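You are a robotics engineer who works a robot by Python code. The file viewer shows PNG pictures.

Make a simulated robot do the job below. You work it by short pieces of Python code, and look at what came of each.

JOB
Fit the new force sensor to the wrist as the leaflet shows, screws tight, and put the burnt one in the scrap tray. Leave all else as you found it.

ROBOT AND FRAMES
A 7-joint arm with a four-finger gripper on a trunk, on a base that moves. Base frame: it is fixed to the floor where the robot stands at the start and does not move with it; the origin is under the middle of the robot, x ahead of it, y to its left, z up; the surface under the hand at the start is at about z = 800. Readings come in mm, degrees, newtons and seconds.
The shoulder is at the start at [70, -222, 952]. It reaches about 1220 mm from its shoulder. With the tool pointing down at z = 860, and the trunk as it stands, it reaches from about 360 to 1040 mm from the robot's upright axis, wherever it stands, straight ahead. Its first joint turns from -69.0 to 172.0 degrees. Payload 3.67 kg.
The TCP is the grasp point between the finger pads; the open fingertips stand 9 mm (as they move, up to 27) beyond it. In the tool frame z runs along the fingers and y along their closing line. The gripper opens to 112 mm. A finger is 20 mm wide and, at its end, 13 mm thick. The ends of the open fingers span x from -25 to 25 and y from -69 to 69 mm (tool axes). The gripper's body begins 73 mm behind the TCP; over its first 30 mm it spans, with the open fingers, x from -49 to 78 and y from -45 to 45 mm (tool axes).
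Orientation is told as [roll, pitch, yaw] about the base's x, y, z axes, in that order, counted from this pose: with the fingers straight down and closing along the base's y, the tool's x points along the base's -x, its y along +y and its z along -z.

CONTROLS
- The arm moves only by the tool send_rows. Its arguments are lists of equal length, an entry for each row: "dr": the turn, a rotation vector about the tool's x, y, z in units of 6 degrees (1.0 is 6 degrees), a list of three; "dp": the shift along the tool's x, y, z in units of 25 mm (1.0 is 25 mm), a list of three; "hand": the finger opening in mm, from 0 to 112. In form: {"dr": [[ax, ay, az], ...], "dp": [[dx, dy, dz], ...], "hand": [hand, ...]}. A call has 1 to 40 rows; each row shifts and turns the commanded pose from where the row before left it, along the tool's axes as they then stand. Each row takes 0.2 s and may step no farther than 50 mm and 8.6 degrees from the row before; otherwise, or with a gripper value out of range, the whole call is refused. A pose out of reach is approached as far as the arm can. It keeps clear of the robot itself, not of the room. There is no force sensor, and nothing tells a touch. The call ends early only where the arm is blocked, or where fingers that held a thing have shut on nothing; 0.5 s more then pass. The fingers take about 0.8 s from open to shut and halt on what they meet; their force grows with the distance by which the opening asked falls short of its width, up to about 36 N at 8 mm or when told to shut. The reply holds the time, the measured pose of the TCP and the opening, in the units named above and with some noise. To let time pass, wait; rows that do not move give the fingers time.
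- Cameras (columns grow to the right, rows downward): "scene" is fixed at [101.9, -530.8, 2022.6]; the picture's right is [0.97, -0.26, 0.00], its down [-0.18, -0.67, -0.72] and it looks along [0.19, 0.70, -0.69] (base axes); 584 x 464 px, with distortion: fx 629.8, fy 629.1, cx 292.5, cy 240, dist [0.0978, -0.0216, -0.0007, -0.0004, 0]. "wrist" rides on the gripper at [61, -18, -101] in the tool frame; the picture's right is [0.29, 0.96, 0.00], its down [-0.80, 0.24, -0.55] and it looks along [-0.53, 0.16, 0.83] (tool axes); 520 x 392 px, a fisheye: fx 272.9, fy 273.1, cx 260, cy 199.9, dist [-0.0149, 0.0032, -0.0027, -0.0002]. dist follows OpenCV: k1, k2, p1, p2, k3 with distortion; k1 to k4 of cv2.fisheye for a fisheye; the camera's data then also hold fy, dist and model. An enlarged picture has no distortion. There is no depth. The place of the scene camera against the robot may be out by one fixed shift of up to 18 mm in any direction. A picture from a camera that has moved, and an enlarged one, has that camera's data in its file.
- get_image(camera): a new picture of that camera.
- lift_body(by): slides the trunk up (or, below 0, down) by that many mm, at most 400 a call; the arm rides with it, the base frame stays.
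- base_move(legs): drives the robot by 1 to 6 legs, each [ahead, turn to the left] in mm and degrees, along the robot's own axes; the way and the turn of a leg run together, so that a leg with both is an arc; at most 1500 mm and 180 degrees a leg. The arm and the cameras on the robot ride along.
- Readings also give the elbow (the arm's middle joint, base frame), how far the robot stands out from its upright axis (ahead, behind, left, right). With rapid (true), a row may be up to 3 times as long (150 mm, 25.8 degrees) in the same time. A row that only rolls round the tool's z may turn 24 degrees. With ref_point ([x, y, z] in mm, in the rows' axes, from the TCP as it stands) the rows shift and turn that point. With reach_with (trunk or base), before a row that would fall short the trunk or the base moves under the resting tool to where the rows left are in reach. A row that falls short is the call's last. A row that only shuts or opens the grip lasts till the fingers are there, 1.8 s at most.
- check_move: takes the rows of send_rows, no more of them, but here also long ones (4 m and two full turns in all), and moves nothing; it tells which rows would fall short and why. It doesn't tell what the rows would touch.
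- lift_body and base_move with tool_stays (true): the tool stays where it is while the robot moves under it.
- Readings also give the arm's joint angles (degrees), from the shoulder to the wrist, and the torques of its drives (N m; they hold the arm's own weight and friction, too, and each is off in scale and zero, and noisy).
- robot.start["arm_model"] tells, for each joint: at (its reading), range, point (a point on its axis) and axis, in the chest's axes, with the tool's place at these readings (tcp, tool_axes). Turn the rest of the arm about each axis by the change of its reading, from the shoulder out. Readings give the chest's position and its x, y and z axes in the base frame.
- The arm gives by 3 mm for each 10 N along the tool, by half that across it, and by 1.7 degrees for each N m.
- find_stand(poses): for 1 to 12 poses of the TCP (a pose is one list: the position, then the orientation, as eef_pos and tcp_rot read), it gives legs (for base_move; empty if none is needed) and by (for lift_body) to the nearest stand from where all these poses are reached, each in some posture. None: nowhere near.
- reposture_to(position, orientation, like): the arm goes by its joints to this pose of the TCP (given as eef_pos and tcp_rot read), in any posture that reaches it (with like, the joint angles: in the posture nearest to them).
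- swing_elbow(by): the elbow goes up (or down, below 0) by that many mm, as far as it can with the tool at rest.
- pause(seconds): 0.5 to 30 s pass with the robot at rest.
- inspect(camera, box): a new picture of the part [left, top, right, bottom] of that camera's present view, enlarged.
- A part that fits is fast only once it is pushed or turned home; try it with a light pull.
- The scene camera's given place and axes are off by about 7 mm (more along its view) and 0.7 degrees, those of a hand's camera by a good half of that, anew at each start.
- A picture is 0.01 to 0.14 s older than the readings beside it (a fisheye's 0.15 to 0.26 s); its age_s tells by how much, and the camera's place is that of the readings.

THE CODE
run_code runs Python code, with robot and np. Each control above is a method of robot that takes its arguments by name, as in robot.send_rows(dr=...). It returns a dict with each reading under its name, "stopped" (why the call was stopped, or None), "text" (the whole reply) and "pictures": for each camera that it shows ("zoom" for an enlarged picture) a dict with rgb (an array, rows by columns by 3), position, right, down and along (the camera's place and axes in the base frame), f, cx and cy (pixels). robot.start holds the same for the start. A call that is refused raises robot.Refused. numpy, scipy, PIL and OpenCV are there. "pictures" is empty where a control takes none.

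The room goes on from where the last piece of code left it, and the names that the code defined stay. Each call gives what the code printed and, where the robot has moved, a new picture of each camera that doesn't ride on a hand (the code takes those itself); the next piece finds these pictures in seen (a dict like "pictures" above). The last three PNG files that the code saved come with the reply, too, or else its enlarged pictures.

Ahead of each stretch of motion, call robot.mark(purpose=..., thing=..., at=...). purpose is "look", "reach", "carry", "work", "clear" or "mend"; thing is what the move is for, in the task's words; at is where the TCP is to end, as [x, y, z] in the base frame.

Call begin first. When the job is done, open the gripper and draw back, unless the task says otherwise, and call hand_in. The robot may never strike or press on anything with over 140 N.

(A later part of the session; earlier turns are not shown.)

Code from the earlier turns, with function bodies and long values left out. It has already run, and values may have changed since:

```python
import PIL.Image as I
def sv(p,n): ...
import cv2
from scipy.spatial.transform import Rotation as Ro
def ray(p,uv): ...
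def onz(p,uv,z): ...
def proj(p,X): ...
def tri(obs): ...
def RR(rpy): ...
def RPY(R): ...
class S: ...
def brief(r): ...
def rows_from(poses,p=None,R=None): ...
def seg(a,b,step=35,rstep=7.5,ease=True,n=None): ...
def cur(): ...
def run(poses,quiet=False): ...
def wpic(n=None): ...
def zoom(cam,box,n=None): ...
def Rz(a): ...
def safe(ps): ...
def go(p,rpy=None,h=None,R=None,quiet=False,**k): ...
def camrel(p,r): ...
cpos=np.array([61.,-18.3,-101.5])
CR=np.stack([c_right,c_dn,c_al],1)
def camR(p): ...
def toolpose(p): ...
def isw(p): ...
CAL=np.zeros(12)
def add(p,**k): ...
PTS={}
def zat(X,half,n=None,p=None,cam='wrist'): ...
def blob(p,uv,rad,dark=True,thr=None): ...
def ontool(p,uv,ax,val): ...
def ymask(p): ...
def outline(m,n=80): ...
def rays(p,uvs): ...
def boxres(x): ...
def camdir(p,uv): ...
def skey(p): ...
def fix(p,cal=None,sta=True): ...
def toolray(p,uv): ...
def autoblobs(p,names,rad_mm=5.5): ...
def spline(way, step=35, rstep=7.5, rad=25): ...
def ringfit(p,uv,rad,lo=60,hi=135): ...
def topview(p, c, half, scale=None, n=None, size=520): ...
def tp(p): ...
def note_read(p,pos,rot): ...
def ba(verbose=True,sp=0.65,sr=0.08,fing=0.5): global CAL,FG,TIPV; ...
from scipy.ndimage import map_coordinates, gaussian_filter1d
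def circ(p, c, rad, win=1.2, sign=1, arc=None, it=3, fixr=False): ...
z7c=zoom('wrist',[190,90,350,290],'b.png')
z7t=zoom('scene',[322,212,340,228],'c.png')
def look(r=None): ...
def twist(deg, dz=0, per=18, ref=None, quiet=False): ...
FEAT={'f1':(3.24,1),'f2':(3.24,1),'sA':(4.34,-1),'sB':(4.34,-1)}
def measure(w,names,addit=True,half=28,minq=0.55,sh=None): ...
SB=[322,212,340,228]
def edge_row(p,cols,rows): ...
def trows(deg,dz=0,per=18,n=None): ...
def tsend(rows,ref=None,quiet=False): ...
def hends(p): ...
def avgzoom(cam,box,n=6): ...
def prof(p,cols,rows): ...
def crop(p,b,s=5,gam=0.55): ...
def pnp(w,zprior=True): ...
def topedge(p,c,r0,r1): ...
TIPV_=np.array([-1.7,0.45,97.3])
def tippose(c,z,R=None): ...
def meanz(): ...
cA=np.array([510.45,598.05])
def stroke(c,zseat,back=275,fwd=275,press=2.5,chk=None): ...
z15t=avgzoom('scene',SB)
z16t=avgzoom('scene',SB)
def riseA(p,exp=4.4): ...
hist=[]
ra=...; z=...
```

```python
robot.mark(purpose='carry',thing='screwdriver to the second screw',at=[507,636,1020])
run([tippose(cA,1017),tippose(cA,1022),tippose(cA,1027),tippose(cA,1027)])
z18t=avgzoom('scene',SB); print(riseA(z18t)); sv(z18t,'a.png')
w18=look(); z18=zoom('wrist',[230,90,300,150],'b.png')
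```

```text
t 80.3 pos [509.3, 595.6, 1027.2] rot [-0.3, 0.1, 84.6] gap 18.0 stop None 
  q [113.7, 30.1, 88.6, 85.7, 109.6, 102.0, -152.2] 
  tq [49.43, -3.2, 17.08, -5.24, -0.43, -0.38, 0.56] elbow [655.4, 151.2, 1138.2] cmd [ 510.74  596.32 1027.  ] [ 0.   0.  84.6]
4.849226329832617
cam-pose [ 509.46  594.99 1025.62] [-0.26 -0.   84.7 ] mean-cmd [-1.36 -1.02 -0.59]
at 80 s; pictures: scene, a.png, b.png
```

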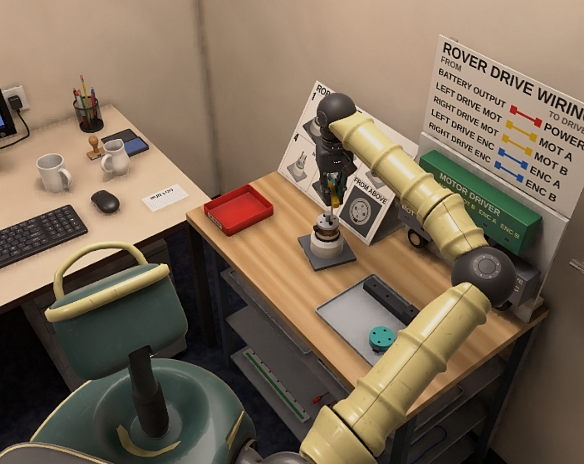

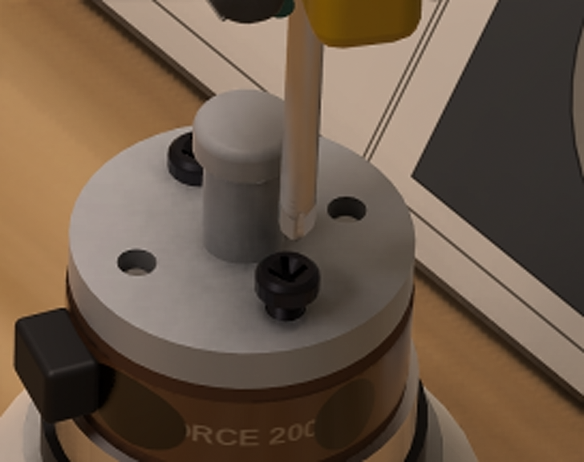

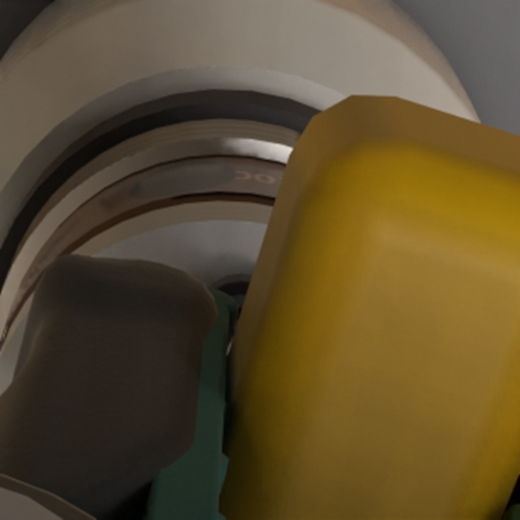

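```python
ba(['sA','sB','f1','f2'])
cB=cA+(PTS['sB']-PTS['sA'])[:2]
def swing(c,deg,z):
    R1=S.R@Rz(-deg); p1=tippose(c,S.p[2],R1)[0]; M=Rz(deg)[:2,:2]
    cen=np.linalg.solve(np.eye(2)-M,p1[:2]-M@S.p[:2]); print('centre',cen)
    ref=S.R.T@(np.array([*cen,S.p[2]])-S.p)
    return tsend(trows(deg,per=19.5)+[(0,(z-S.p[2])*0.6),(0,(z-S.p[2])*0.4),(0,0)],ref=ref)
try: swing(cB,-261,1018)
except robot.Refused as e: print('refused',e)
w19=look(); z19=zoom('wrist',[215,70,345,170],'b.png'); z19t=avgzoom('scene',SB); sv(z19t,'a.png')
```

```text
cost 60.7 n 54 cal [  1.08  -2.67   1.     0.26   0.14   0.28   3.12   5.79 -11.47  -0.29  -0.02   0.27] 
 sd [0.59 0.36 1.51 0.15 0.12 0.14 5.42 4.65 6.24 0.23 0.2  0.18] fing [ 24.83   5.33  23.86  25.04 -19.43] tip [-1.88  0.38 96.8 ] [0.55 0.47 1.65] [0.18 0.21]
sta [ 569.2  620.5 1128. ] [ 0.09 -0.29 -0.11 -0.02  0.01  0.06] prior [ 0.13 -0.34  0.13]
sta [ 570.   621.7 1112.4] [ 0.89 -0.19 -0.19 -0.06 -0.06 -0.02] prior [ 0.41  0.09 -0.16]
f1 [490.18 615.4  912.25] sd [0.54 0.48 1.63] res [0.08 0.23 0.12 0.04]
f2 [527.87 618.55 912.28] sd [0.47 0.39 1.64] res [0.09 0.22 0.15 0.06 0.04 0.06]
sA [510.54 598.03 915.89] sd [0.48 0.41 1.61] res [0.07 0.17 0.26 0.06]
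sB [507.33 635.81 915.43] sd [0.86 0.47 2.75] res [0.04 0.01 0.03]
centre [492.71 615.57]
refused row 1 steps farther than a row can; nothing moved
cam-pose [ 509.46  594.99 1025.62] [-0.26 -0.   84.7 ] mean-cmd [-1.36 -1.02 -0.59]
at 80 s; pictures: scene, b.png, a.png
```

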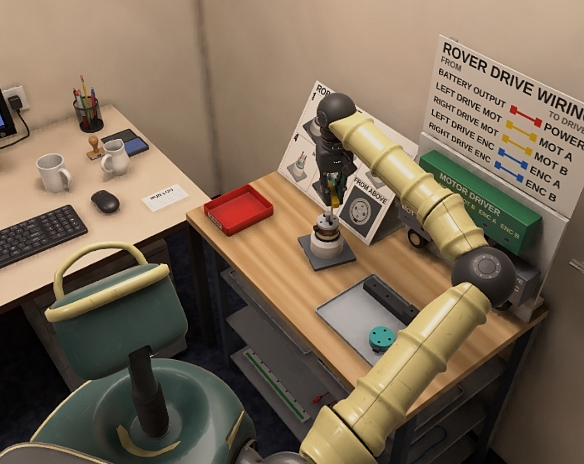

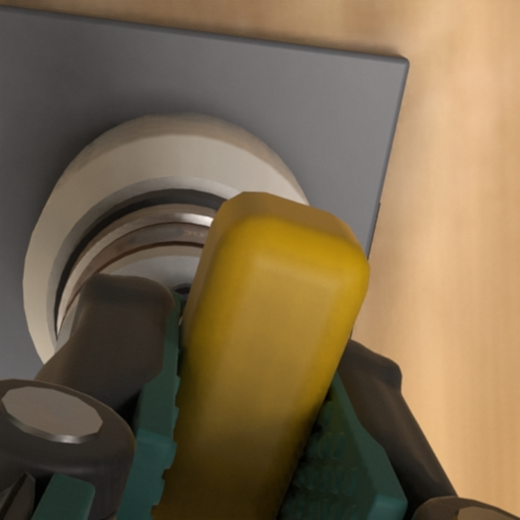

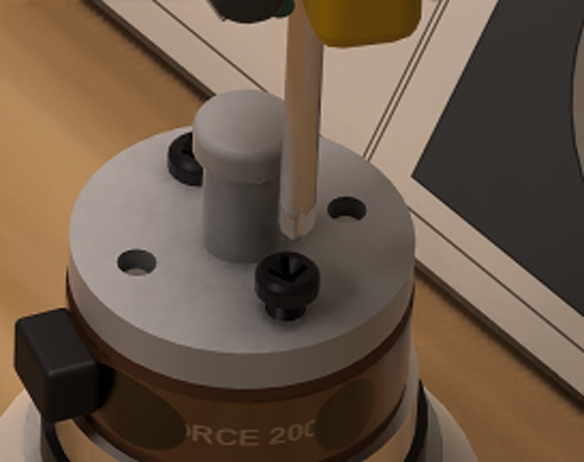

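```python
def sm(t): t=np.clip(t,0,1); return 3*t*t-2*t**3
def hop(c0,c1,deg,z1,ztop=1046):
    n=max(12,int(np.ceil(abs(deg)/8.3))); z0=S.p[2]; ps=[]
    for t in np.arange(1,n+1)/n:
        c=c0+(c1-c0)*sm((t-0.2)/0.6); z=z0+(ztop-z0)*sm(t/0.33)+(z1-ztop)*sm((t-0.67)/0.33)
        ps.append(tippose(c,z,S.R@Rz(-deg*t)))
    return run(safe(ps+[ps[-1]]))
hop(cA,cB,-261,1018)
w19=look(); z19=zoom('wrist',[225,70,365,180],'b.png'); z19t=avgzoom('scene',SB); sv(z19t,'a.png')
m=measure(w19,['f2'])
```

```text
t 87.2 pos [508.6, 636.5, 1017.5] rot [-0.1, 0.1, -176.5] gap 18.0 stop None 
  q [133.9, 18.9, 52.4, 80.0, 134.2, 81.7, 95.0] 
  tq [47.67, -1.46, 13.39, -13.24, -0.4, -0.41, 0.48] elbow [552.7, 158.6, 1284.7] cmd [ 508.91  636.39 1018.  ] [   0.     0.  -176.4]
cam-pose [ 507.67  636.17 1018.23] [  -0.05    0.05 -176.36] mean-cmd [-0.77 -0.06 -0.14]
f2 [ 0.31 -0.54  0.  ] 3.27 0.45 False
at 87 s; pictures: scene, b.png, a.png
```

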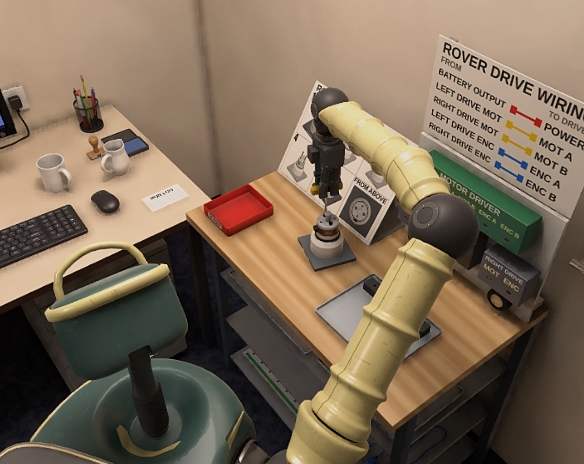

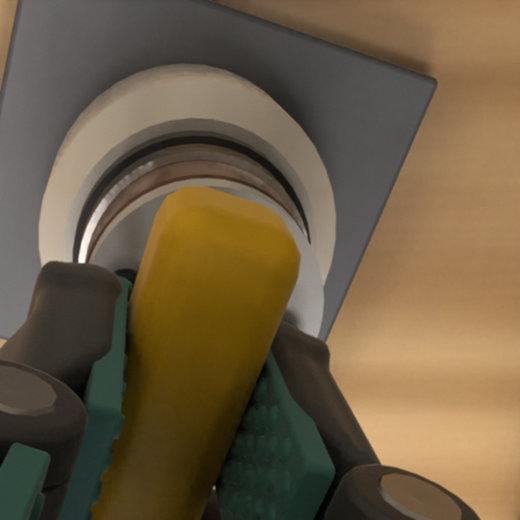

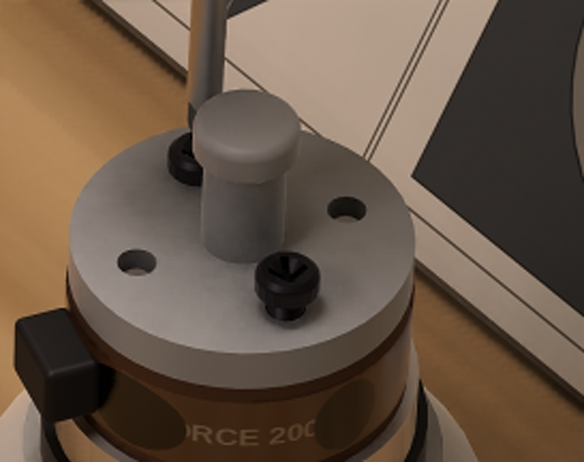

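```python
robot.mark(purpose='work',thing='second screw: loosen',at=[508.7,636.4,1007])
cB=cB+[-0.2,0]
run([tippose(cB,1014),tippose(cB,1011),tippose(cB,1008.5),tippose(cB,1006.3)]); zz=meanz(); print(zz)
if zz<1011.5:
    tsend([(5,0)]*3+[(8,0)]+trows(238,0.7,per=17)); print(meanz())
w20=look(); z20=zoom('wrist',[225,50,345,150],'b.png'); z20t=avgzoom('scene',SB); sv(z20t,'a.png')
def riseB(p,exp=0):
    r0=int(140-exp*4.4); return (B0-topedge(p,176+int(round(exp*0.2)),r0-10,r0+10))/4.42
B0=topedge(z19t,176,130,150); print(B0,topedge(z7t,176,130,150),riseB(z20t))
```

```text
t 88.1 pos [508.1, 635.1, 1010.8] rot [-0.3, 0.0, -176.3] gap 18.0 stop None 
  q [133.7, 19.1, 52.3, 80.7, 133.9, 80.8, 95.2] 
  tq [41.33, -1.67, 9.06, -9.4, -0.42, -0.44, 0.52] elbow [557.1, 159.6, 1280.4] cmd [ 508.71  636.39 1006.3 ] [   0.     0.  -176.4]
1010.540473121548
t 92.4 pos [505.9, 633.1, 1011.6] rot [0.1, -0.8, 84.6] gap 18.0 stop None 
  q [112.4, 26.9, 87.6, 81.3, 108.6, 99.8, -153.9] 
  tq [43.96, -0.72, 12.87, -4.09, -0.21, 0.66, 0.43] elbow [640.1, 178.0, 1132.4] cmd [ 507.33  634.1  1007.  ] [ 0.   0.  84.6]
1011.816469563634
cam-pose [ 506.34  631.65 1012.03] [ 0.24 -0.79 84.78] mean-cmd [-1.21 -1.73  4.82]
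139.32766995312156 138.9598175180196 0.6823161094671549
at 92 s; pictures: scene, b.png, a.png
```

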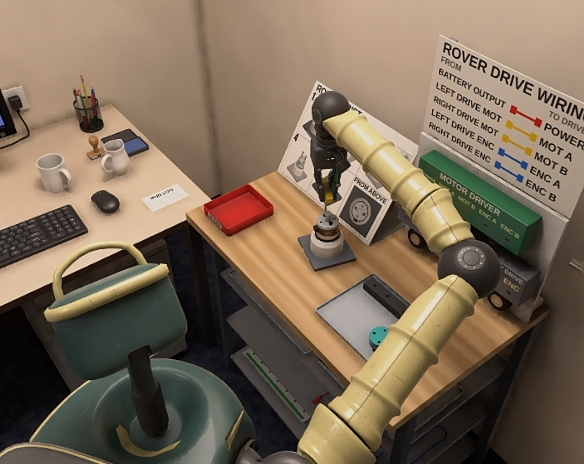

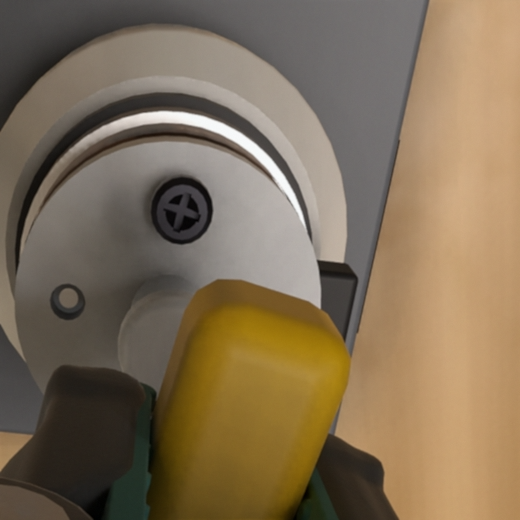

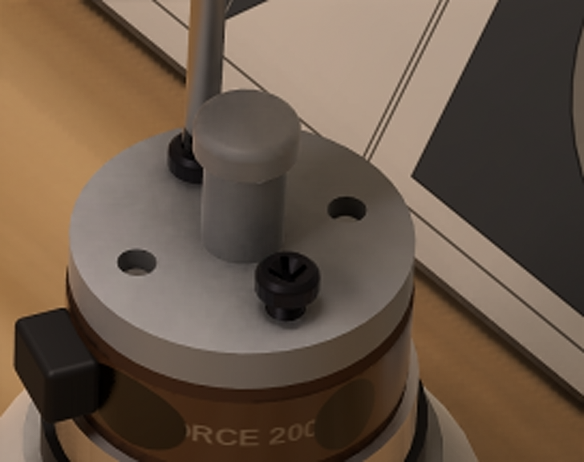

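```python
zc_=zoom('wrist',[190,90,350,290],'b.png'); print(hends(zc_),hends(z7c))
za_=avgzoom('wrist',[232,72,292,122],4); 
cF=(PTS['f1']+PTS['f2'])/2
o2=circ(za_,onz(fix(z20),(67,301),912.27),3.24,1,1); print('f2',o2[0]-PTS['f2'],o2[1],o2[3])
o3=circ(z20,cF+o2[0]-PTS['f2'],28,1.2,0,arc=(-170,10)); print('rim',o3[0]-cF,o3[1],o3[3])
oA=circ(za_,onz(fix(z20),(182,211),920.9),4.34,.6,-1); print('A',oA[0]-PTS['sA'],oA[1],oA[3])
oA2=circ(za_,onz(fix(z20),(182,211),919.5),5.25,.6,1); print('A',oA2[0]-PTS['sA'],oA2[1],oA2[3])
I.fromarray(np.hstack([topview(za_,oA[0],7),cv2.resize(crop(z20t,(240,235,340,335)),(520,520)),cv2.resize(crop(z7t,(240,235,340,335)),(520,520))])).save('a.png')
print(proj(fix(z20t),[PTS['sA'],PTS['sA']+[0,0,5],PTS['sA']+[0,1,5],PTS['sA']+[1,0,5]]))
def ext(p,r0,r1):
    g=np.log(np.asarray(p['rgb']).astype(float).mean(2)[r0:r1,245:330].mean(0)+15); d=gaussian_filter1d(g,1.2,order=1); out=[]
    for j in (d[:20].argmin(),60+d[60:].argmax()): a,b,c=d[j-1:j+2]; out.append(245+j+0.5*(a-c)/(a-2*b+c))
    return out,np.mean(out)
print(ext(z7t,298,306),ext(z20t,276,284),riseA(z20t),riseA(z19t))
```

```text
[ 39.7 423.6 355.3] [ 38.6 424.7 354.9]
f2 [-1.79 -1.24 -0.01] 3.291678415789308 1.0
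rim [-1.76 -1.4  -0.01] 28.89893021573532 0.6477551020408163
A [-1.64 -1.43  5.01] 4.341365225567259 1.0
A [-1.65 -1.42  3.61] 5.369533859483299 1.0
[[285.58 292.33]
 [286.75 270.04]
 [284.89 266.11]
 [292.51 268.95]]
([np.float64(254.02799632024966), np.float64(317.3147059966044)], np.float64(285.671351158427)) ([np.float64(255.1102103054463), np.float64(318.85615837251936)], np.float64(286.9831843389828)) 4.809092463181815 4.864479644719907
at 92 s; pictures: b.png, a.png
```

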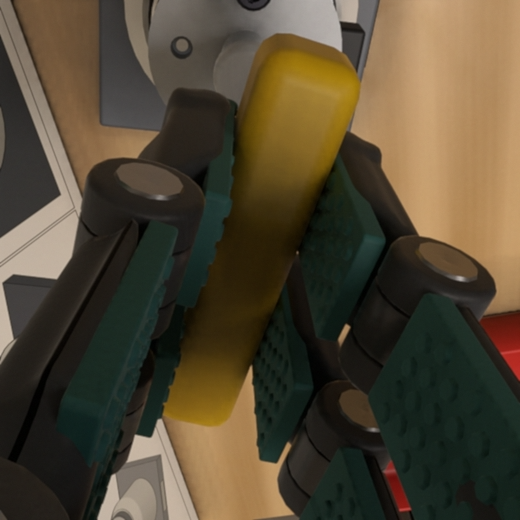

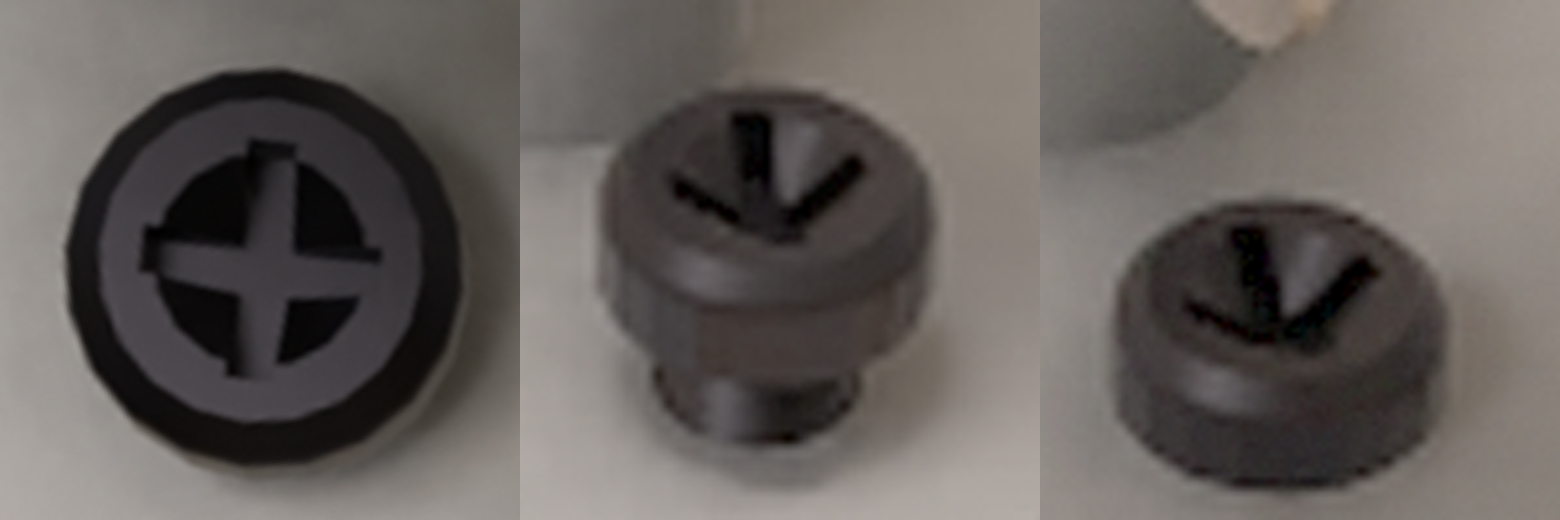

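```python
cB=cB+[0,0.6]
rb=0.72; hb=[]
for k in range(3):
    print(stroke(cB,1010.4+rb))
    z=avgzoom('scene',SB); v=riseB(z,rb+0.7); print('rise',v); hb.append(z); d=v-rb; rb=v
    if d<0.45 or d>1.1: break
sv(z,'a.png')
```

```text
t 101.3 pos [506.5, 635.0, 1012.1] rot [0.2, -0.2, 84.5] gap 18.0 stop None 
  q [112.3, 26.5, 87.7, 80.7, 108.7, 100.4, -153.8] 
  tq [46.12, -2.53, 13.01, -3.84, -0.37, 0.0, 0.62] elbow [641.9, 182.0, 1132.2] cmd [ 507.33  634.7  1008.68] [ 0.   0.  84.6]
(np.float64(1010.7207343901678), np.float64(1012.5588126317147))
rise 1.3922950377927525
t 109.9 pos [506.4, 635.2, 1013.9] rot [-0.1, -0.1, 84.5] gap 18.0 stop None 
  q [112.5, 26.3, 87.6, 80.6, 108.7, 100.6, -153.9] 
  tq [46.18, -3.02, 12.64, -3.32, 0.02, -0.06, 0.56] elbow [638.3, 183.3, 1134.7] cmd [ 507.33  634.7  1009.36] [ 0.   0.  84.6]
(np.float64(1012.2115616783778), np.float64(1013.3947373546263))
rise 2.163796176199318
t 118.5 pos [504.9, 635.0, 1014.1] rot [-0.3, -0.3, 84.4] gap 18.0 stop None 
  q [112.5, 26.4, 87.6, 80.8, 108.5, 100.5, -153.7] 
  tq [45.22, -2.54, 13.12, -3.01, 0.26, 0.02, 0.5] elbow [641.3, 183.0, 1133.8] cmd [ 507.33  634.7  1010.13] [ 0.   0.  84.6]
(np.float64(1013.3945136637894), np.float64(1014.0528606096514))
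rise 2.982140406398233
at 119 s; pictures: scene, a.png
```

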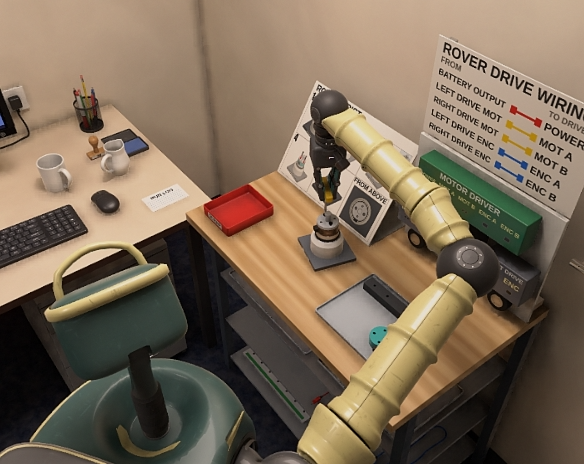

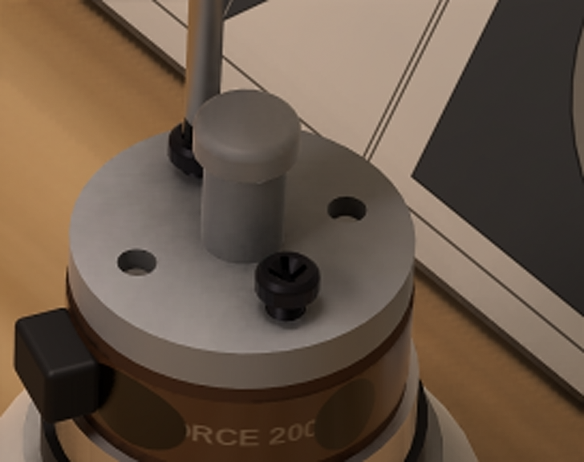

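```python
for k in range(3):
    print(stroke(cB,1010.5+rb,fwd=275 if k<2 else 285,press=2.2))
    z=avgzoom('scene',SB); v=riseB(z,rb+0.7); print('rise',v); hb.append(z); d=v-rb; rb=v
    if d<0.45 or d>1.1: break
sv(z,'a.png')
```

```text
t 127.0 pos [506.7, 634.5, 1014.8] rot [-0.6, 0.0, 84.7] gap 18.0 stop None 
  q [112.7, 26.2, 87.5, 80.6, 108.5, 100.8, -154.0] 
  tq [45.89, -3.41, 13.04, -3.54, 0.07, -0.1, 0.45] elbow [637.8, 182.1, 1135.3] cmd [ 507.33  634.7  1011.35] [ 0.   0.  84.6]
(np.float64(1013.8337901243124), np.float64(1014.5038201697519))
rise 3.7572412706002383
t 135.7 pos [504.3, 636.0, 1016.1] rot [-0.1, -0.1, 84.5] gap 18.0 stop None 
  q [112.7, 26.3, 87.5, 80.6, 108.7, 100.6, -154.0] 
  tq [47.25, -2.18, 14.14, -4.21, 0.25, 0.08, 0.51] elbow [638.4, 182.3, 1138.0] cmd [ 507.33  634.7  1012.12] [ 0.   0.  84.6]
(np.float64(1013.8949046638169), np.float64(1016.1750240319138))
rise 4.4569945635037245
t 144.6 pos [506.8, 632.8, 1015.3] rot [0.0, -0.7, 94.8] gap 18.0 stop None 
  q [111.8, 26.8, 89.0, 81.0, 107.9, 100.9, -163.8] 
  tq [46.66, -2.85, 13.67, -4.92, -0.65, 0.33, 0.45] elbow [639.9, 184.0, 1129.5] cmd [ 507.62  634.78 1012.85] [ 0.   0.  94.6]
(np.float64(1015.3714182900543), np.float64(1015.6157032553426))
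rise 4.348227819671708
at 145 s; pictures: scene, a.png
```

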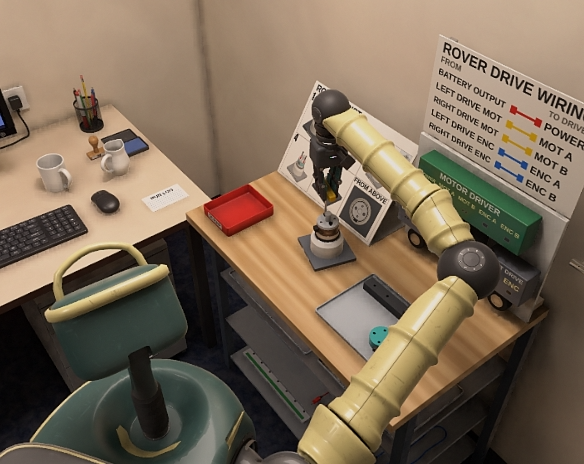

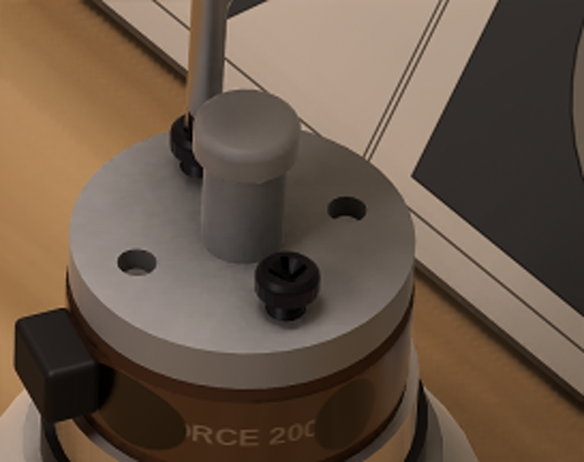

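```python
robot.mark(purpose='carry',thing='screwdriver back to its holder',at=[626.9,327.9,901])
ps=spline([(S.p+[0,0,14],S.R,0),(S.p+[0,0,42],RR([0,0,85]),0),([610,370,1020],RR([0,0,-50]),0),([626.9,327.9,975],RR([0,0,-67.1]),0),([626.9,327.9,950],RR([0,0,-67.1]),0)],step=22,rstep=8.3,rad=20)
r=run(safe(ps+[ps[-1]]))
for n in ('n1','n2','n3','n4'): FEAT[n]=(3.24,1)
for n in ('h1','h2','dh'): FEAT[n]=(3.24,1)
w21=look(); measure(w21,['n1','n2','n3','n4','h2'])
z21s=avgzoom('scene',[398,298,426,322],3); sv(z21s,'a.png'); z=avgzoom('scene',SB); sv(z,'b.png'); print(riseA(z),riseB(z,4.8))
ba(['dh']); t,R=tp(w21); print('tip',t+R@TIPV_-PTS['dh']); print(proj(fix(z21s),[t+R@TIPV_,PTS['dh'],PTS['dh']+[0,0,6],PTS['dh']+[0,0,16]]))
```

```text
t 150.6 pos [628.1, 330.0, 950.4] rot [0.2, 0.0, -66.4] gap 18.0 stop None 
  q [134.8, 60.7, 61.3, 113.6, 113.0, 92.4, -10.5] 
  tq [32.1, -19.47, 16.66, -7.1, -0.24, -0.52, 0.5] elbow [700.2, -147.8, 1136.3] cmd [626.9 327.9 950. ] [  0.    0.  -67.1]
cam-pose [628.51 328.22 950.73] [  0.26  -0.04 -66.44] mean-cmd [1.4  1.21 0.56]
n1 [ 0.96 -0.6   0.  ] 3.23 1.0 True
n2 [ 0.71 -0.57  0.  ] 3.24 1.0 True
n3 [ 0.64 -0.3   0.  ] 3.23 1.0 True
n4 [ 1.03 -0.33  0.  ] 3.23 1.0 True
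h2 [-1.04  1.84  0.  ] 3.3 0.34 False
4.8537676692082785 5.2723974876881075
cost 66.1 n 58 cal [  1.04  -2.67   0.97   0.27   0.14   0.25   3.99   5.13 -11.84  -0.28  -0.06   0.26] 
 sd [0.58 0.36 1.5  0.15 0.12 0.13 5.38 4.58 6.19 0.23 0.2  0.18] fing [ 24.82   5.32  23.86  25.01 -19.48] tip [-1.9   0.38 96.85] [0.55 0.47 1.65] [0.18 0.22]
sta [ 570.   621.7 1112.4] [ 0.89 -0.19 -0.19 -0.06 -0.06 -0.02] prior [ 0.41  0.09 -0.16]
sta [ 586.9  376.7 1052.1] [-0.48  0.76  0.26 -0.01  0.05  0.01] prior [-0.2   0.89 -0.16]
dh [627.55 326.98 847.57] sd [0.49 0.51 1.91] res [0.02 0.01]
tip [1.91 0.72 6.12]
[[303.81 210.03]
 [288.98 241.8 ]
 [293.97 216.66]
 [302.34 174.45]]
at 151 s; pictures: scene, a.png, b.png
```

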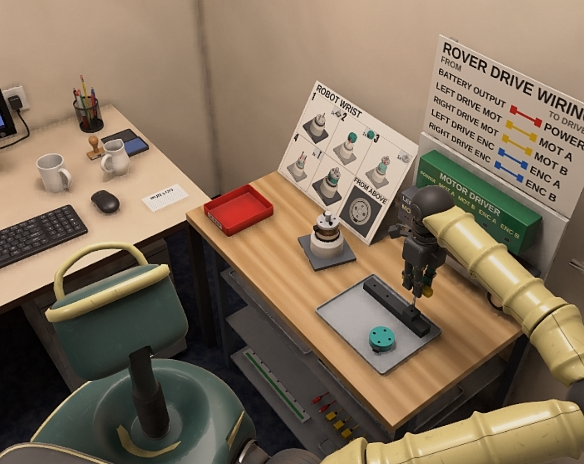

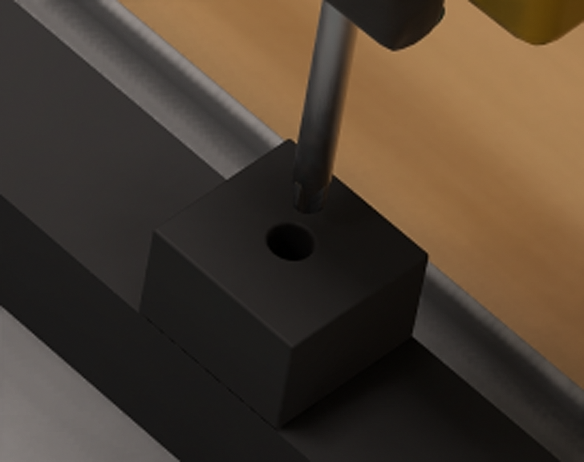

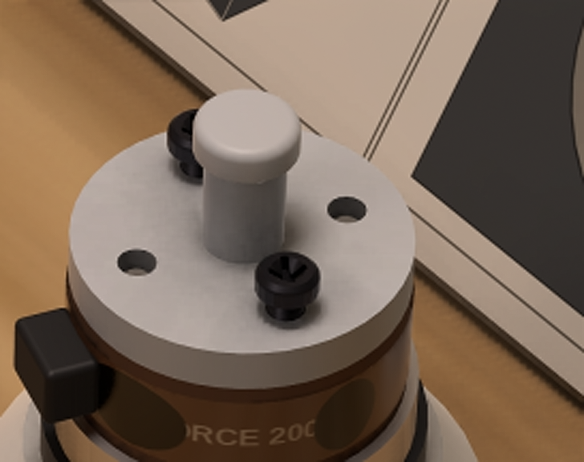

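```python
p0=S.p+[-2.2,-0.3,0]
r=run([(p0+[0,0,-1.5],S.R,0),(p0+[0,0,-4],S.R,0),(p0+[0,0,-8],S.R,0),(p0+[0,0,-12],S.R,0)]); zz=meanz()-S.p[2]; print(zz)
if zz<2.2:
    r=run(seg(cur(),([p0[0],p0[1],901],S.R,0),step=12)); print(meanz()-S.p[2])
w22=look(); zoom('scene',[398,290,434,322],'a.png')
```

```text
t 151.8 pos [626.2, 327.3, 939.5] rot [0.2, 0.1, -66.9] gap 18.0 stop None 
  q [134.4, 61.0, 60.7, 114.5, 112.4, 91.5, -9.6] 
  tq [32.61, -19.92, 16.58, -7.01, -0.2, -0.5, 0.53] elbow [705.5, -145.6, 1132.8] cmd [624.7 327.6 938. ] [  0.    0.  -67.1]
0.7582520922615004
t 153.0 pos [625.2, 327.1, 901.4] rot [0.3, 0.0, -66.9] gap 18.0 stop None 
  q [131.4, 62.0, 60.4, 116.3, 109.5, 89.3, -8.8] 
  tq [31.56, -18.89, 16.06, -6.32, -0.25, -0.86, 0.48] elbow [712.0, -145.4, 1120.1] cmd [624.7 327.6 901. ] [  0.    0.  -67.1]
0.3461301614795502
cam-pose [626.06 326.89 901.29] [  0.21  -0.12 -66.82] mean-cmd [ 0.93 -0.6   0.35]
at 153 s; pictures: scene, a.png
```

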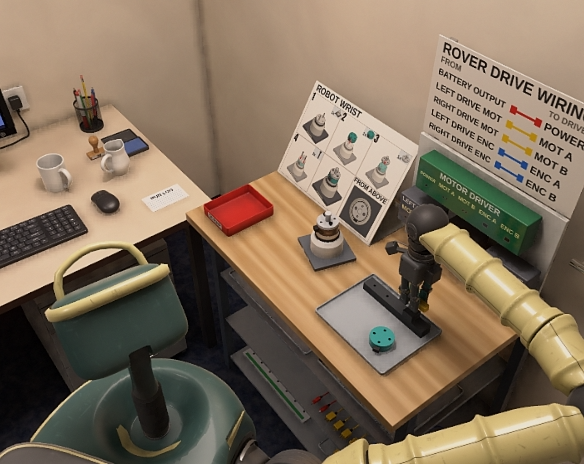

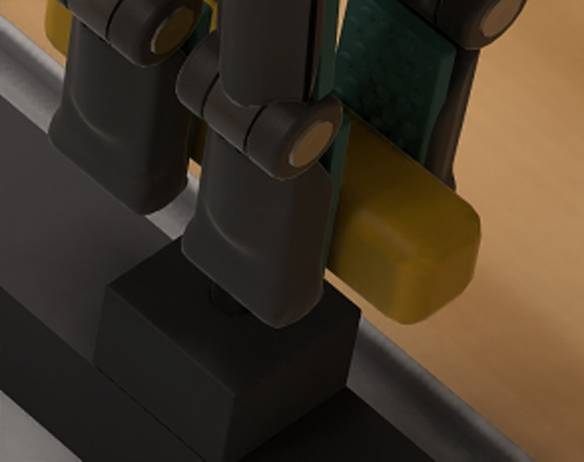

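```python
DRV_HOME=cur()
robot.mark(purpose='clear',thing='screwdriver',at=[625,328,950])
run([(S.p,S.R,32)],quiet=True)
RA=RR([0,0,-85.2]); SX=16.0
pA=PTS['sA']-RA@[SX,0,0]
robot.mark(purpose='reach',thing='first screw',at=[pA[0],pA[1],941.5])
ps=spline([(S.p+[0,0,70],S.R,32),([pA[0]+8,pA[1]-25,985],RA,24),([pA[0],pA[1],966],RA,24)],step=30,rad=25)
r=run(safe(ps+[ps[-1]]))
w23=look(); z23=zoom('wrist',[205,45,345,185],'a.png'); sv(w23,'b.png')
measure(w23,['f1','f2'])
```

```text
t 157.4 pos [512.1, 582.2, 965.9] rot [0.3, 0.0, -84.5] gap 22.8 stop None 
  q [126.4, 29.6, 64.2, 91.5, 120.8, 84.4, 12.8] 
  tq [46.58, -4.7, 16.01, -9.3, -0.4, -0.51, 0.47] elbow [630.5, 119.3, 1216.7] cmd [511.85 582.08 966.  ] [  0.    0.  -85.2]
cam-pose [511.96 582.44 967.32] [  0.3   -0.03 -84.72] mean-cmd [0.18 0.24 0.61]
f1 [-0.4   0.95  0.  ] 3.31 1.0 True
f2 [-0.13  0.87  0.  ] 3.31 1.0 True
at 157 s; pictures: scene, a.png, b.png
```

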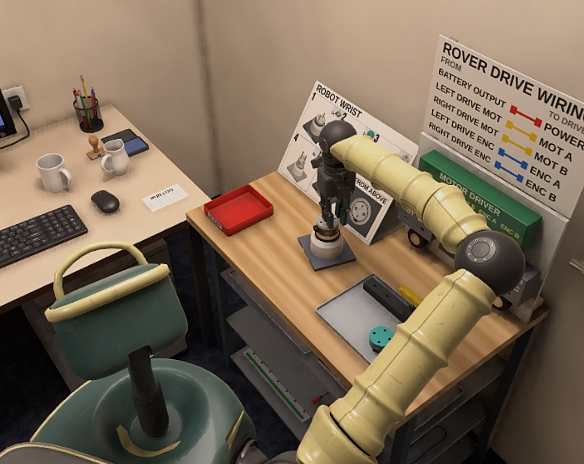

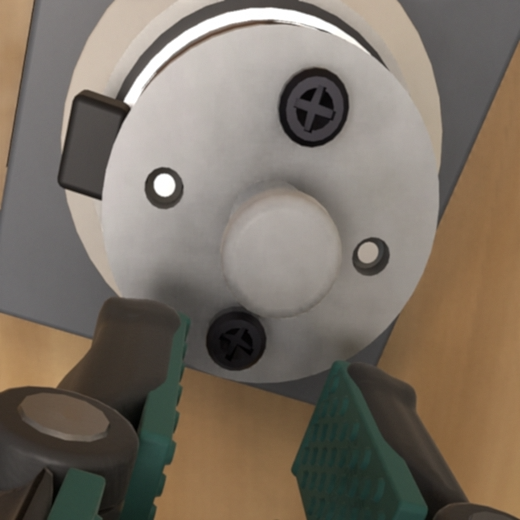

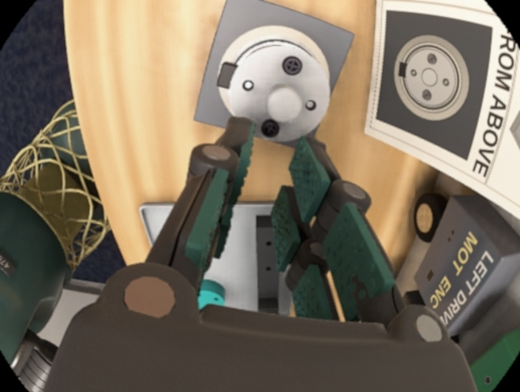

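```python
ba(['f1','f2','sA','sB','knob','h1','h2'])
t,R=tp(w23); print(t,RPY(R),t-S.p)
zz=avgzoom('wrist',[240,50,325,145],4)
oB=circ(zz,onz(fix(z23),(315,107),920.9),4.34,.6,-1); oA=circ(zz,onz(fix(z23),(236,341),919.3),5.3,.8,1); oK=circ(zz,onz(fix(z23),(283,254),935),8.7,1,0)
for o in (oA,oB,oK): print(o[0],o[1],o[3],'tool',R.T@(o[0]-t))
print(ontool(z23,(337,361),0,24.8),ontool(z23,(291,470),0,5.3),ontool(z23,(190,318),0,24.8),ontool(z23,(337,361),2,26),ontool(z23,(190,318),2,26))
zoom('wrist',[370,10,510,150],'a.png'); zoom('scene',[305,185,365,250],'b.png')
```

```text
cost 68.5 n 60 cal [ 0.79 -2.57  1.05  0.32  0.12  0.21  4.02  3.36 -9.45 -0.31 -0.09  0.27] 
 sd [0.55 0.35 1.5  0.14 0.11 0.11 5.31 4.37 5.96 0.22 0.19 0.16] fing [ 24.76   5.31  23.79  24.89 -19.59] tip [-2.14  0.32 97.25] [0.5  0.46 1.58] [0.17 0.22]
sta [ 586.9  376.7 1052.1] [-0.45  0.76  0.26 -0.01  0.05  0.02] prior [-0.2   0.89 -0.16]
sta [ 487.6  641.5 1068.7] [ 0.16 -0.6  -0.74  0.01 -0.    0.11] prior [ 0.07 -0.12 -0.71]
f1 [489.81 615.6  911.76] sd [0.37 0.37 1.54] res [0.08 0.25 0.11 0.08 0.02]
f2 [527.62 618.78 911.79] sd [0.32 0.33 1.55] res [0.07 0.24 0.14 0.05 0.04 0.05 0.02]
h1 [579.59 441.66 827.25] sd [0.33 0.34 1.75] res [0.08 0.07 0.03]
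h2 [596.79 400.19 827.26] sd [0.31 0.31 1.77] res [0.11 0.16 0.16 0.06 0.21]
knob [508.76 617.29 936.46] sd [0.87 2.41 2.71] res [0. 0.]
sA [510.26 598.17 915.42] sd [0.34 0.36 1.54] res [0.08 0.12 0.27 0.07]
sB [506.98 636.06 914.83] sd [0.69 0.41 2.53] res [0.05 0.02 0.03]
[512.12 581.84 966.59] [  0.3   -0.02 -84.61] [ 0.27 -0.24  0.59]
[510.26 598.09 919.3 ] 5.377514284663915 1.0 tool [16.37 -0.57 47.28]
[506.87 636.14 920.9 ] 4.35542815178743 1.0 tool [54.56 -0.37 45.67]
[508.99 616.89 935.  ] 8.925207053078433 0.691764705882353 tool [35.2   0.01 31.58]
[24.8  12.06 24.61] [ 5.3  11.71 24.81] [ 24.8  -11.25  24.36] [24.39 12.43 26.  ] [ 24.31 -11.12  26.  ]
at 157 s; pictures: a.png, b.png
```

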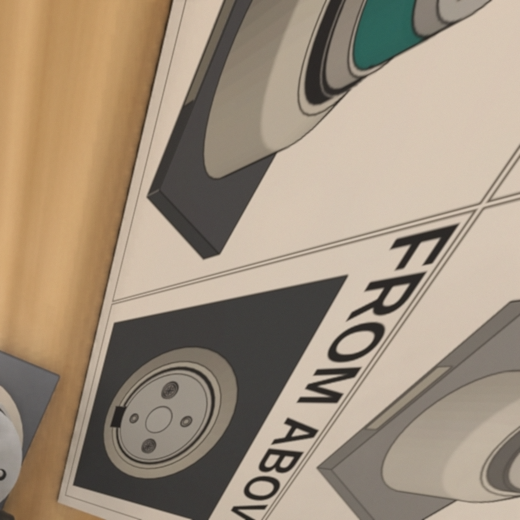

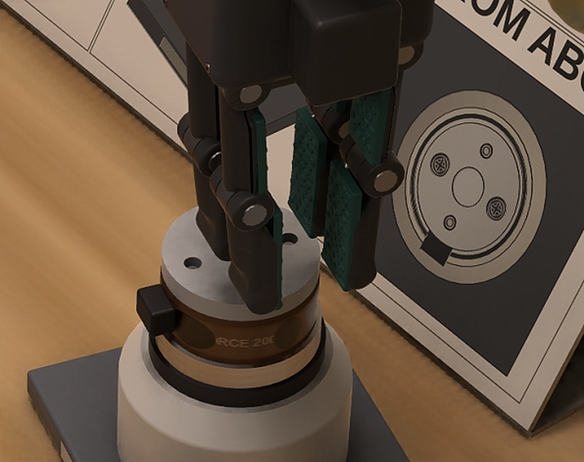

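```python
p1=S.p+S.R@[0,-0.85,0]; p1[2]=939.0
ps=seg(cur(),(p1,S.R,18),step=12); ps+=[(p1,S.R,0)]
r=run(ps)
w24=look(); z24=zoom('wrist',[215,75,345,265],'a.png'); z24s=zoom('scene',[308,200,350,240],'b.png')
PICK_A=cur()
```

```text
t 158.9 pos [510.0, 582.3, 940.1] rot [0.2, 0.0, -84.7] gap 10.3 stop None 
  q [125.3, 29.9, 63.4, 93.0, 119.7, 82.3, 13.7] 
  tq [46.85, -5.33, 16.27, -8.87, -0.16, -0.53, 0.51] elbow [634.2, 122.3, 1208.9] cmd [511.01 582.01 939.  ] [  0.    0.  -85.2]
cam-pose [510.58 580.23 940.15] [  0.18   0.01 -84.6 ] mean-cmd [-0.72 -0.75  1.13]
at 159 s; pictures: scene, a.png, b.png
```

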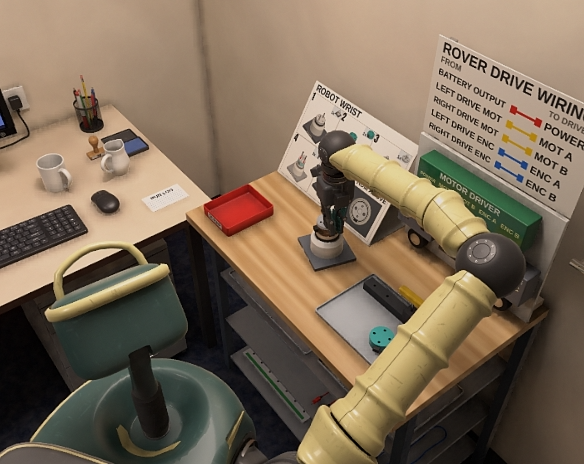

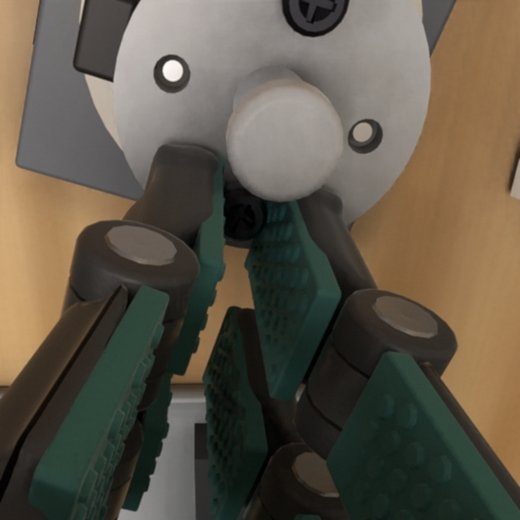

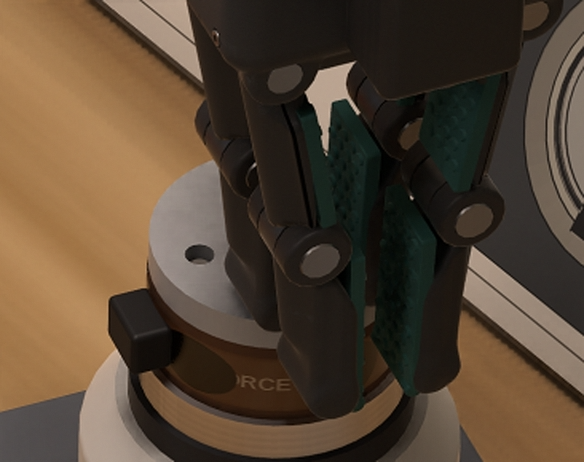

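```python
measure(w24,['f1','f2'])
robot.mark(purpose='carry',thing='first screw to the holder bar',at=[603,385,860])
p0=S.p.copy()
r=run([(p0+[0,0,2],S.R,0),(p0+[0,0,5],S.R,0)]); e=meanz()-S.p[2]; print(e)
if e>-1.6:
    r=run(seg(cur(),(p0+[0,0,46],S.R,0),step=12)+[(p0+[0,0,46],S.R,0)])
w25=look(); z25=zoom('wrist',[235,95,315,185],'a.png'); z25s=zoom('scene',[308,195,350,235],'b.png')
```

```text
f1 [-0.74 -1.54  0.  ] 3.3 1.0 True
f2 [-0.81 -1.51  0.  ] 3.3 1.0 True
t 159.8 pos [509.9, 582.7, 945.1] rot [0.2, 0.0, -84.6] gap 10.4 stop None 
  q [125.5, 29.8, 63.6, 92.8, 119.9, 82.7, 13.5] 
  tq [46.89, -4.8, 15.79, -9.61, -0.26, -0.42, 0.54] elbow [633.0, 118.1, 1207.3] cmd [511.01 582.01 944.  ] [  0.    0.  -85.2]
0.8755543435704567
t 161.2 pos [510.6, 581.3, 983.8] rot [0.2, 0.0, -84.6] gap 10.4 stop None 
  q [127.4, 29.4, 64.6, 90.6, 121.8, 85.7, 12.4] 
  tq [46.97, -4.67, 15.79, -10.13, -0.24, -0.39, 0.45] elbow [624.4, 115.3, 1226.5] cmd [511.01 582.01 985.  ] [  0.    0.  -85.2]
cam-pose [509.61 582.76 985.25] [  0.18   0.   -84.76] mean-cmd [-0.9   0.02 -0.47]
at 161 s; pictures: scene, a.png, b.png
```

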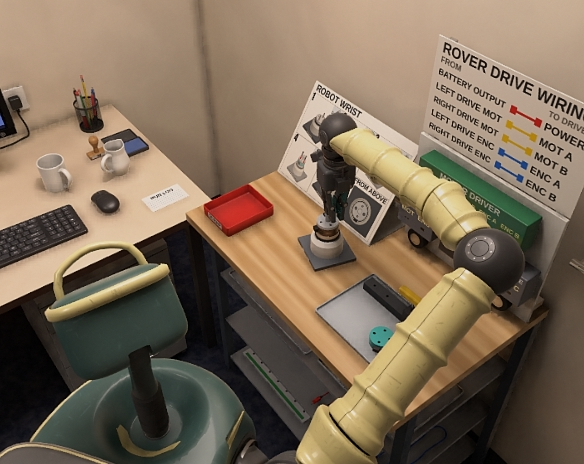

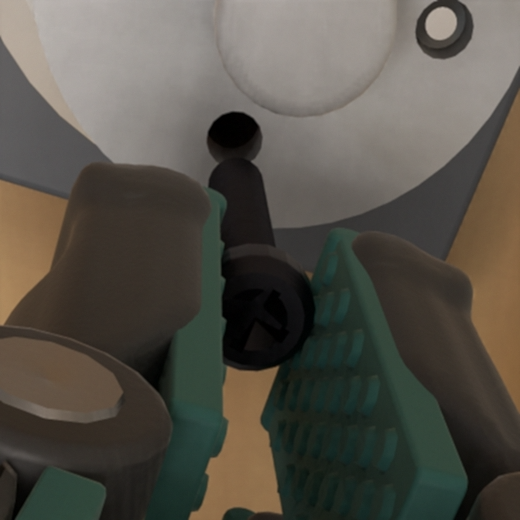

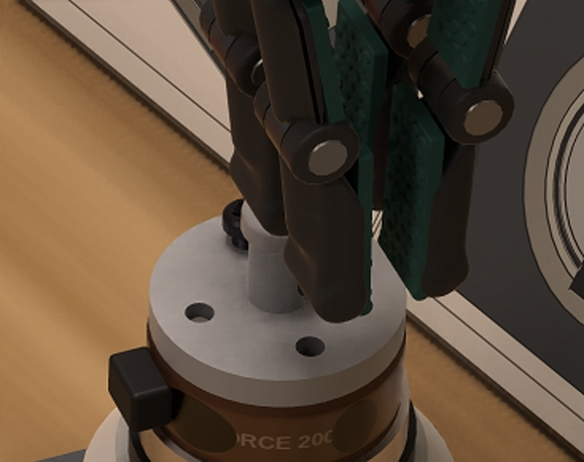

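```python
def toolpic(p):
    # the picture with its camera given in a frame: tool frame turned so that z is up (x,-y,-z)
    F=np.diag([1.,-1,-1]); q=dict(p); M=F@CR@Ro.from_rotvec(CAL[3:6],degrees=True).as_matrix()
    q['position']=F@(cpos+CAL[:3]); q['right'],q['down'],q['along']=M.T; q['fixed']=True; return q
_fix=fix
def fix(p,cal=None,sta=True): return p if p.get('fixed') else _fix(p,cal,sta)
FL=np.array([1.,-1,-1])
def tcirc(p,c,rad,win=1,sign=1,arc=None,fixr=True,log=True):
    q=toolpic(p)
    if log: q['rgb']=np.log(np.asarray(p['rgb'],float)+10)
    o=circ(q,np.array(c)*FL,rad,win,sign,arc=None if arc is None else (-arc[1],-arc[0]),fixr=fixr); return o[0]*FL,o[1],o[2],o[3]
def tproj(p,X): return proj(toolpic(p),np.array(X)*FL)
def draw(p,circles,n,gam=0.6):
    im=(255*(np.asarray(p['rgb'],float)/255)**gam).astype('uint8').copy()
    for c,rad,col in circles:
        A=np.linspace(0,2*np.pi,40,endpoint=False)
        for u in tproj(p,np.array(c)+rad*np.stack([np.cos(A),np.sin(A),0*A],1)): cv2.circle(im,(int(round(u[0])),int(round(u[1]))),0,col,-1)
    I.fromarray(im).save(n)
SZ=[240,100,300,160]
z25=avgzoom('wrist',SZ)
z24b=z24
ba(False)
t,R=tp(w24); hd=R.T@(PTS['sA']+[0,0,5]-t); ax=R.T@[0,0,-1.]; print('head',hd,ax)
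for L in (30,33,35,38):
    c=hd+ax*(3.8+L); o=tcirc(z25,c,3,1.2,1,arc=(-80,60)); print(L,c,o[0],o[3])
oh=tcirc(z25,hd+[0,0,1],5.35,.8,1,arc=(120,230)); print(oh)
draw(z25,[(hd,4.34,(255,0,0)),(hd+ax*3.8,5.35,(0,255,0)),(hd+ax*38.8,3,(255,255,0))],'a.png')
```

```text
cost 72.5 n 62 cal [ 0.79 -2.54  1.1   0.28  0.14  0.13  4.75  3.53 -9.31 -0.34 -0.12  0.18] 
 sd [0.53 0.34 1.5  0.14 0.11 0.1  5.29 4.28 5.86 0.22 0.19 0.16] fing [ 24.75   5.32  23.79  24.76 -19.66] tip [-2.29  0.3  97.51] [0.48 0.46 1.56] [0.17 0.23]
head [16.32  0.54 20.  ] [-0. -0.  1.]
30 [16.32  0.43 53.8 ] [17.2  -0.03 53.8 ] 0.7285714285714285
33 [16.32  0.42 56.8 ] [16.41  0.35 56.8 ] 0.7285714285714285
35 [16.32  0.41 58.8 ] [15.89  0.61 58.8 ] 0.7285714285714285
38 [16.31  0.4  61.8 ] [15.1  1.  61.8] 0.7142857142857143
(array([16.31,  0.63, 21.  ]), np.float64(5.35), (np.float64(291.09012754073746), np.float64(397.8382838759977)), 0.6717201166180758)
at 161 s; pictures: a.png
```

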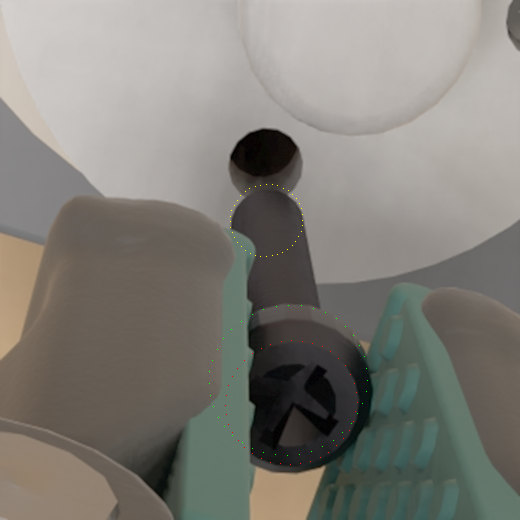

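```python
ST=np.array([16.4,0.4,58.])
ph=PTS['h1']+[0,0,5]-S.R@ST
robot.mark(purpose='carry',thing='first screw to the holder bar',at=[ph[0],ph[1],862])
ps=spline([(S.p+[8,-45,6],S.R,0),(ph+[0,5,55],S.R,0),(ph,S.R,0)],step=25,rad=30)
r=run(safe(ps+[ps[-1]]))
def align(z,hole,w,tipz=56.8,n='a.png',tip0=None):
    t,R=toolpose(w); t=(t+S.last['eef_pos'])/2; h=R.T@(hole-t)
    tip0=ST if tip0 is None else tip0
    ot=tcirc(z,[tip0[0],tip0[1],tipz],3,0.8,1,arc=(-80,60))
    best=None
    for dx in (-1.5,0,1.5):
        for dy in (-1.5,0,1.5):
            try: o=tcirc(z,h+[dx,dy,0],3.25,1.0,1,arc=(-125,85))
            except Exception: continue
            if np.linalg.norm(np.array(o[2])-ot[2])<5: continue
            if best is None or o[3]>best[3]: best=o
    print('tip',ot[0],round(ot[3],2),'hole pred',h,'meas',best[0],round(best[3],2))
    draw(z,[(ot[0],3,(255,255,0)),(best[0],3.25,(0,255,0))],n)
    d=R@(best[0]-ot[0]); print('world shift',d); return d
w26=look(); z26=avgzoom('wrist',SZ); d=align(z26,PTS['h1'],w26); zoom('scene',[355,255,400,300],'b.png')
```

```text
t 164.1 pos [581.7, 423.6, 889.6] rot [0.2, 0.0, -84.6] gap 10.4 stop None 
  q [128.8, 49.1, 59.2, 110.4, 112.8, 82.2, 12.7] 
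  tq [38.63, -12.47, 16.41, -7.07, -0.29, -0.51, 0.44] elbow [697.5, -39.8, 1162.7] cmd [580.53 425.12 890.23] [  0.    0.  -85.2]
cam-pose [582.34 424.14 891.56] [  0.18   0.09 -84.72] mean-cmd [ 1.49 -1.25  0.35]
tip [16.63  0.14 56.8 ] 0.54 hole pred [17.67 -1.03 63.38] meas [15.8  -1.56 63.38] 0.63
world shift [-1.59 -0.97 -6.58]
at 164 s; pictures: scene, a.png, b.png
```

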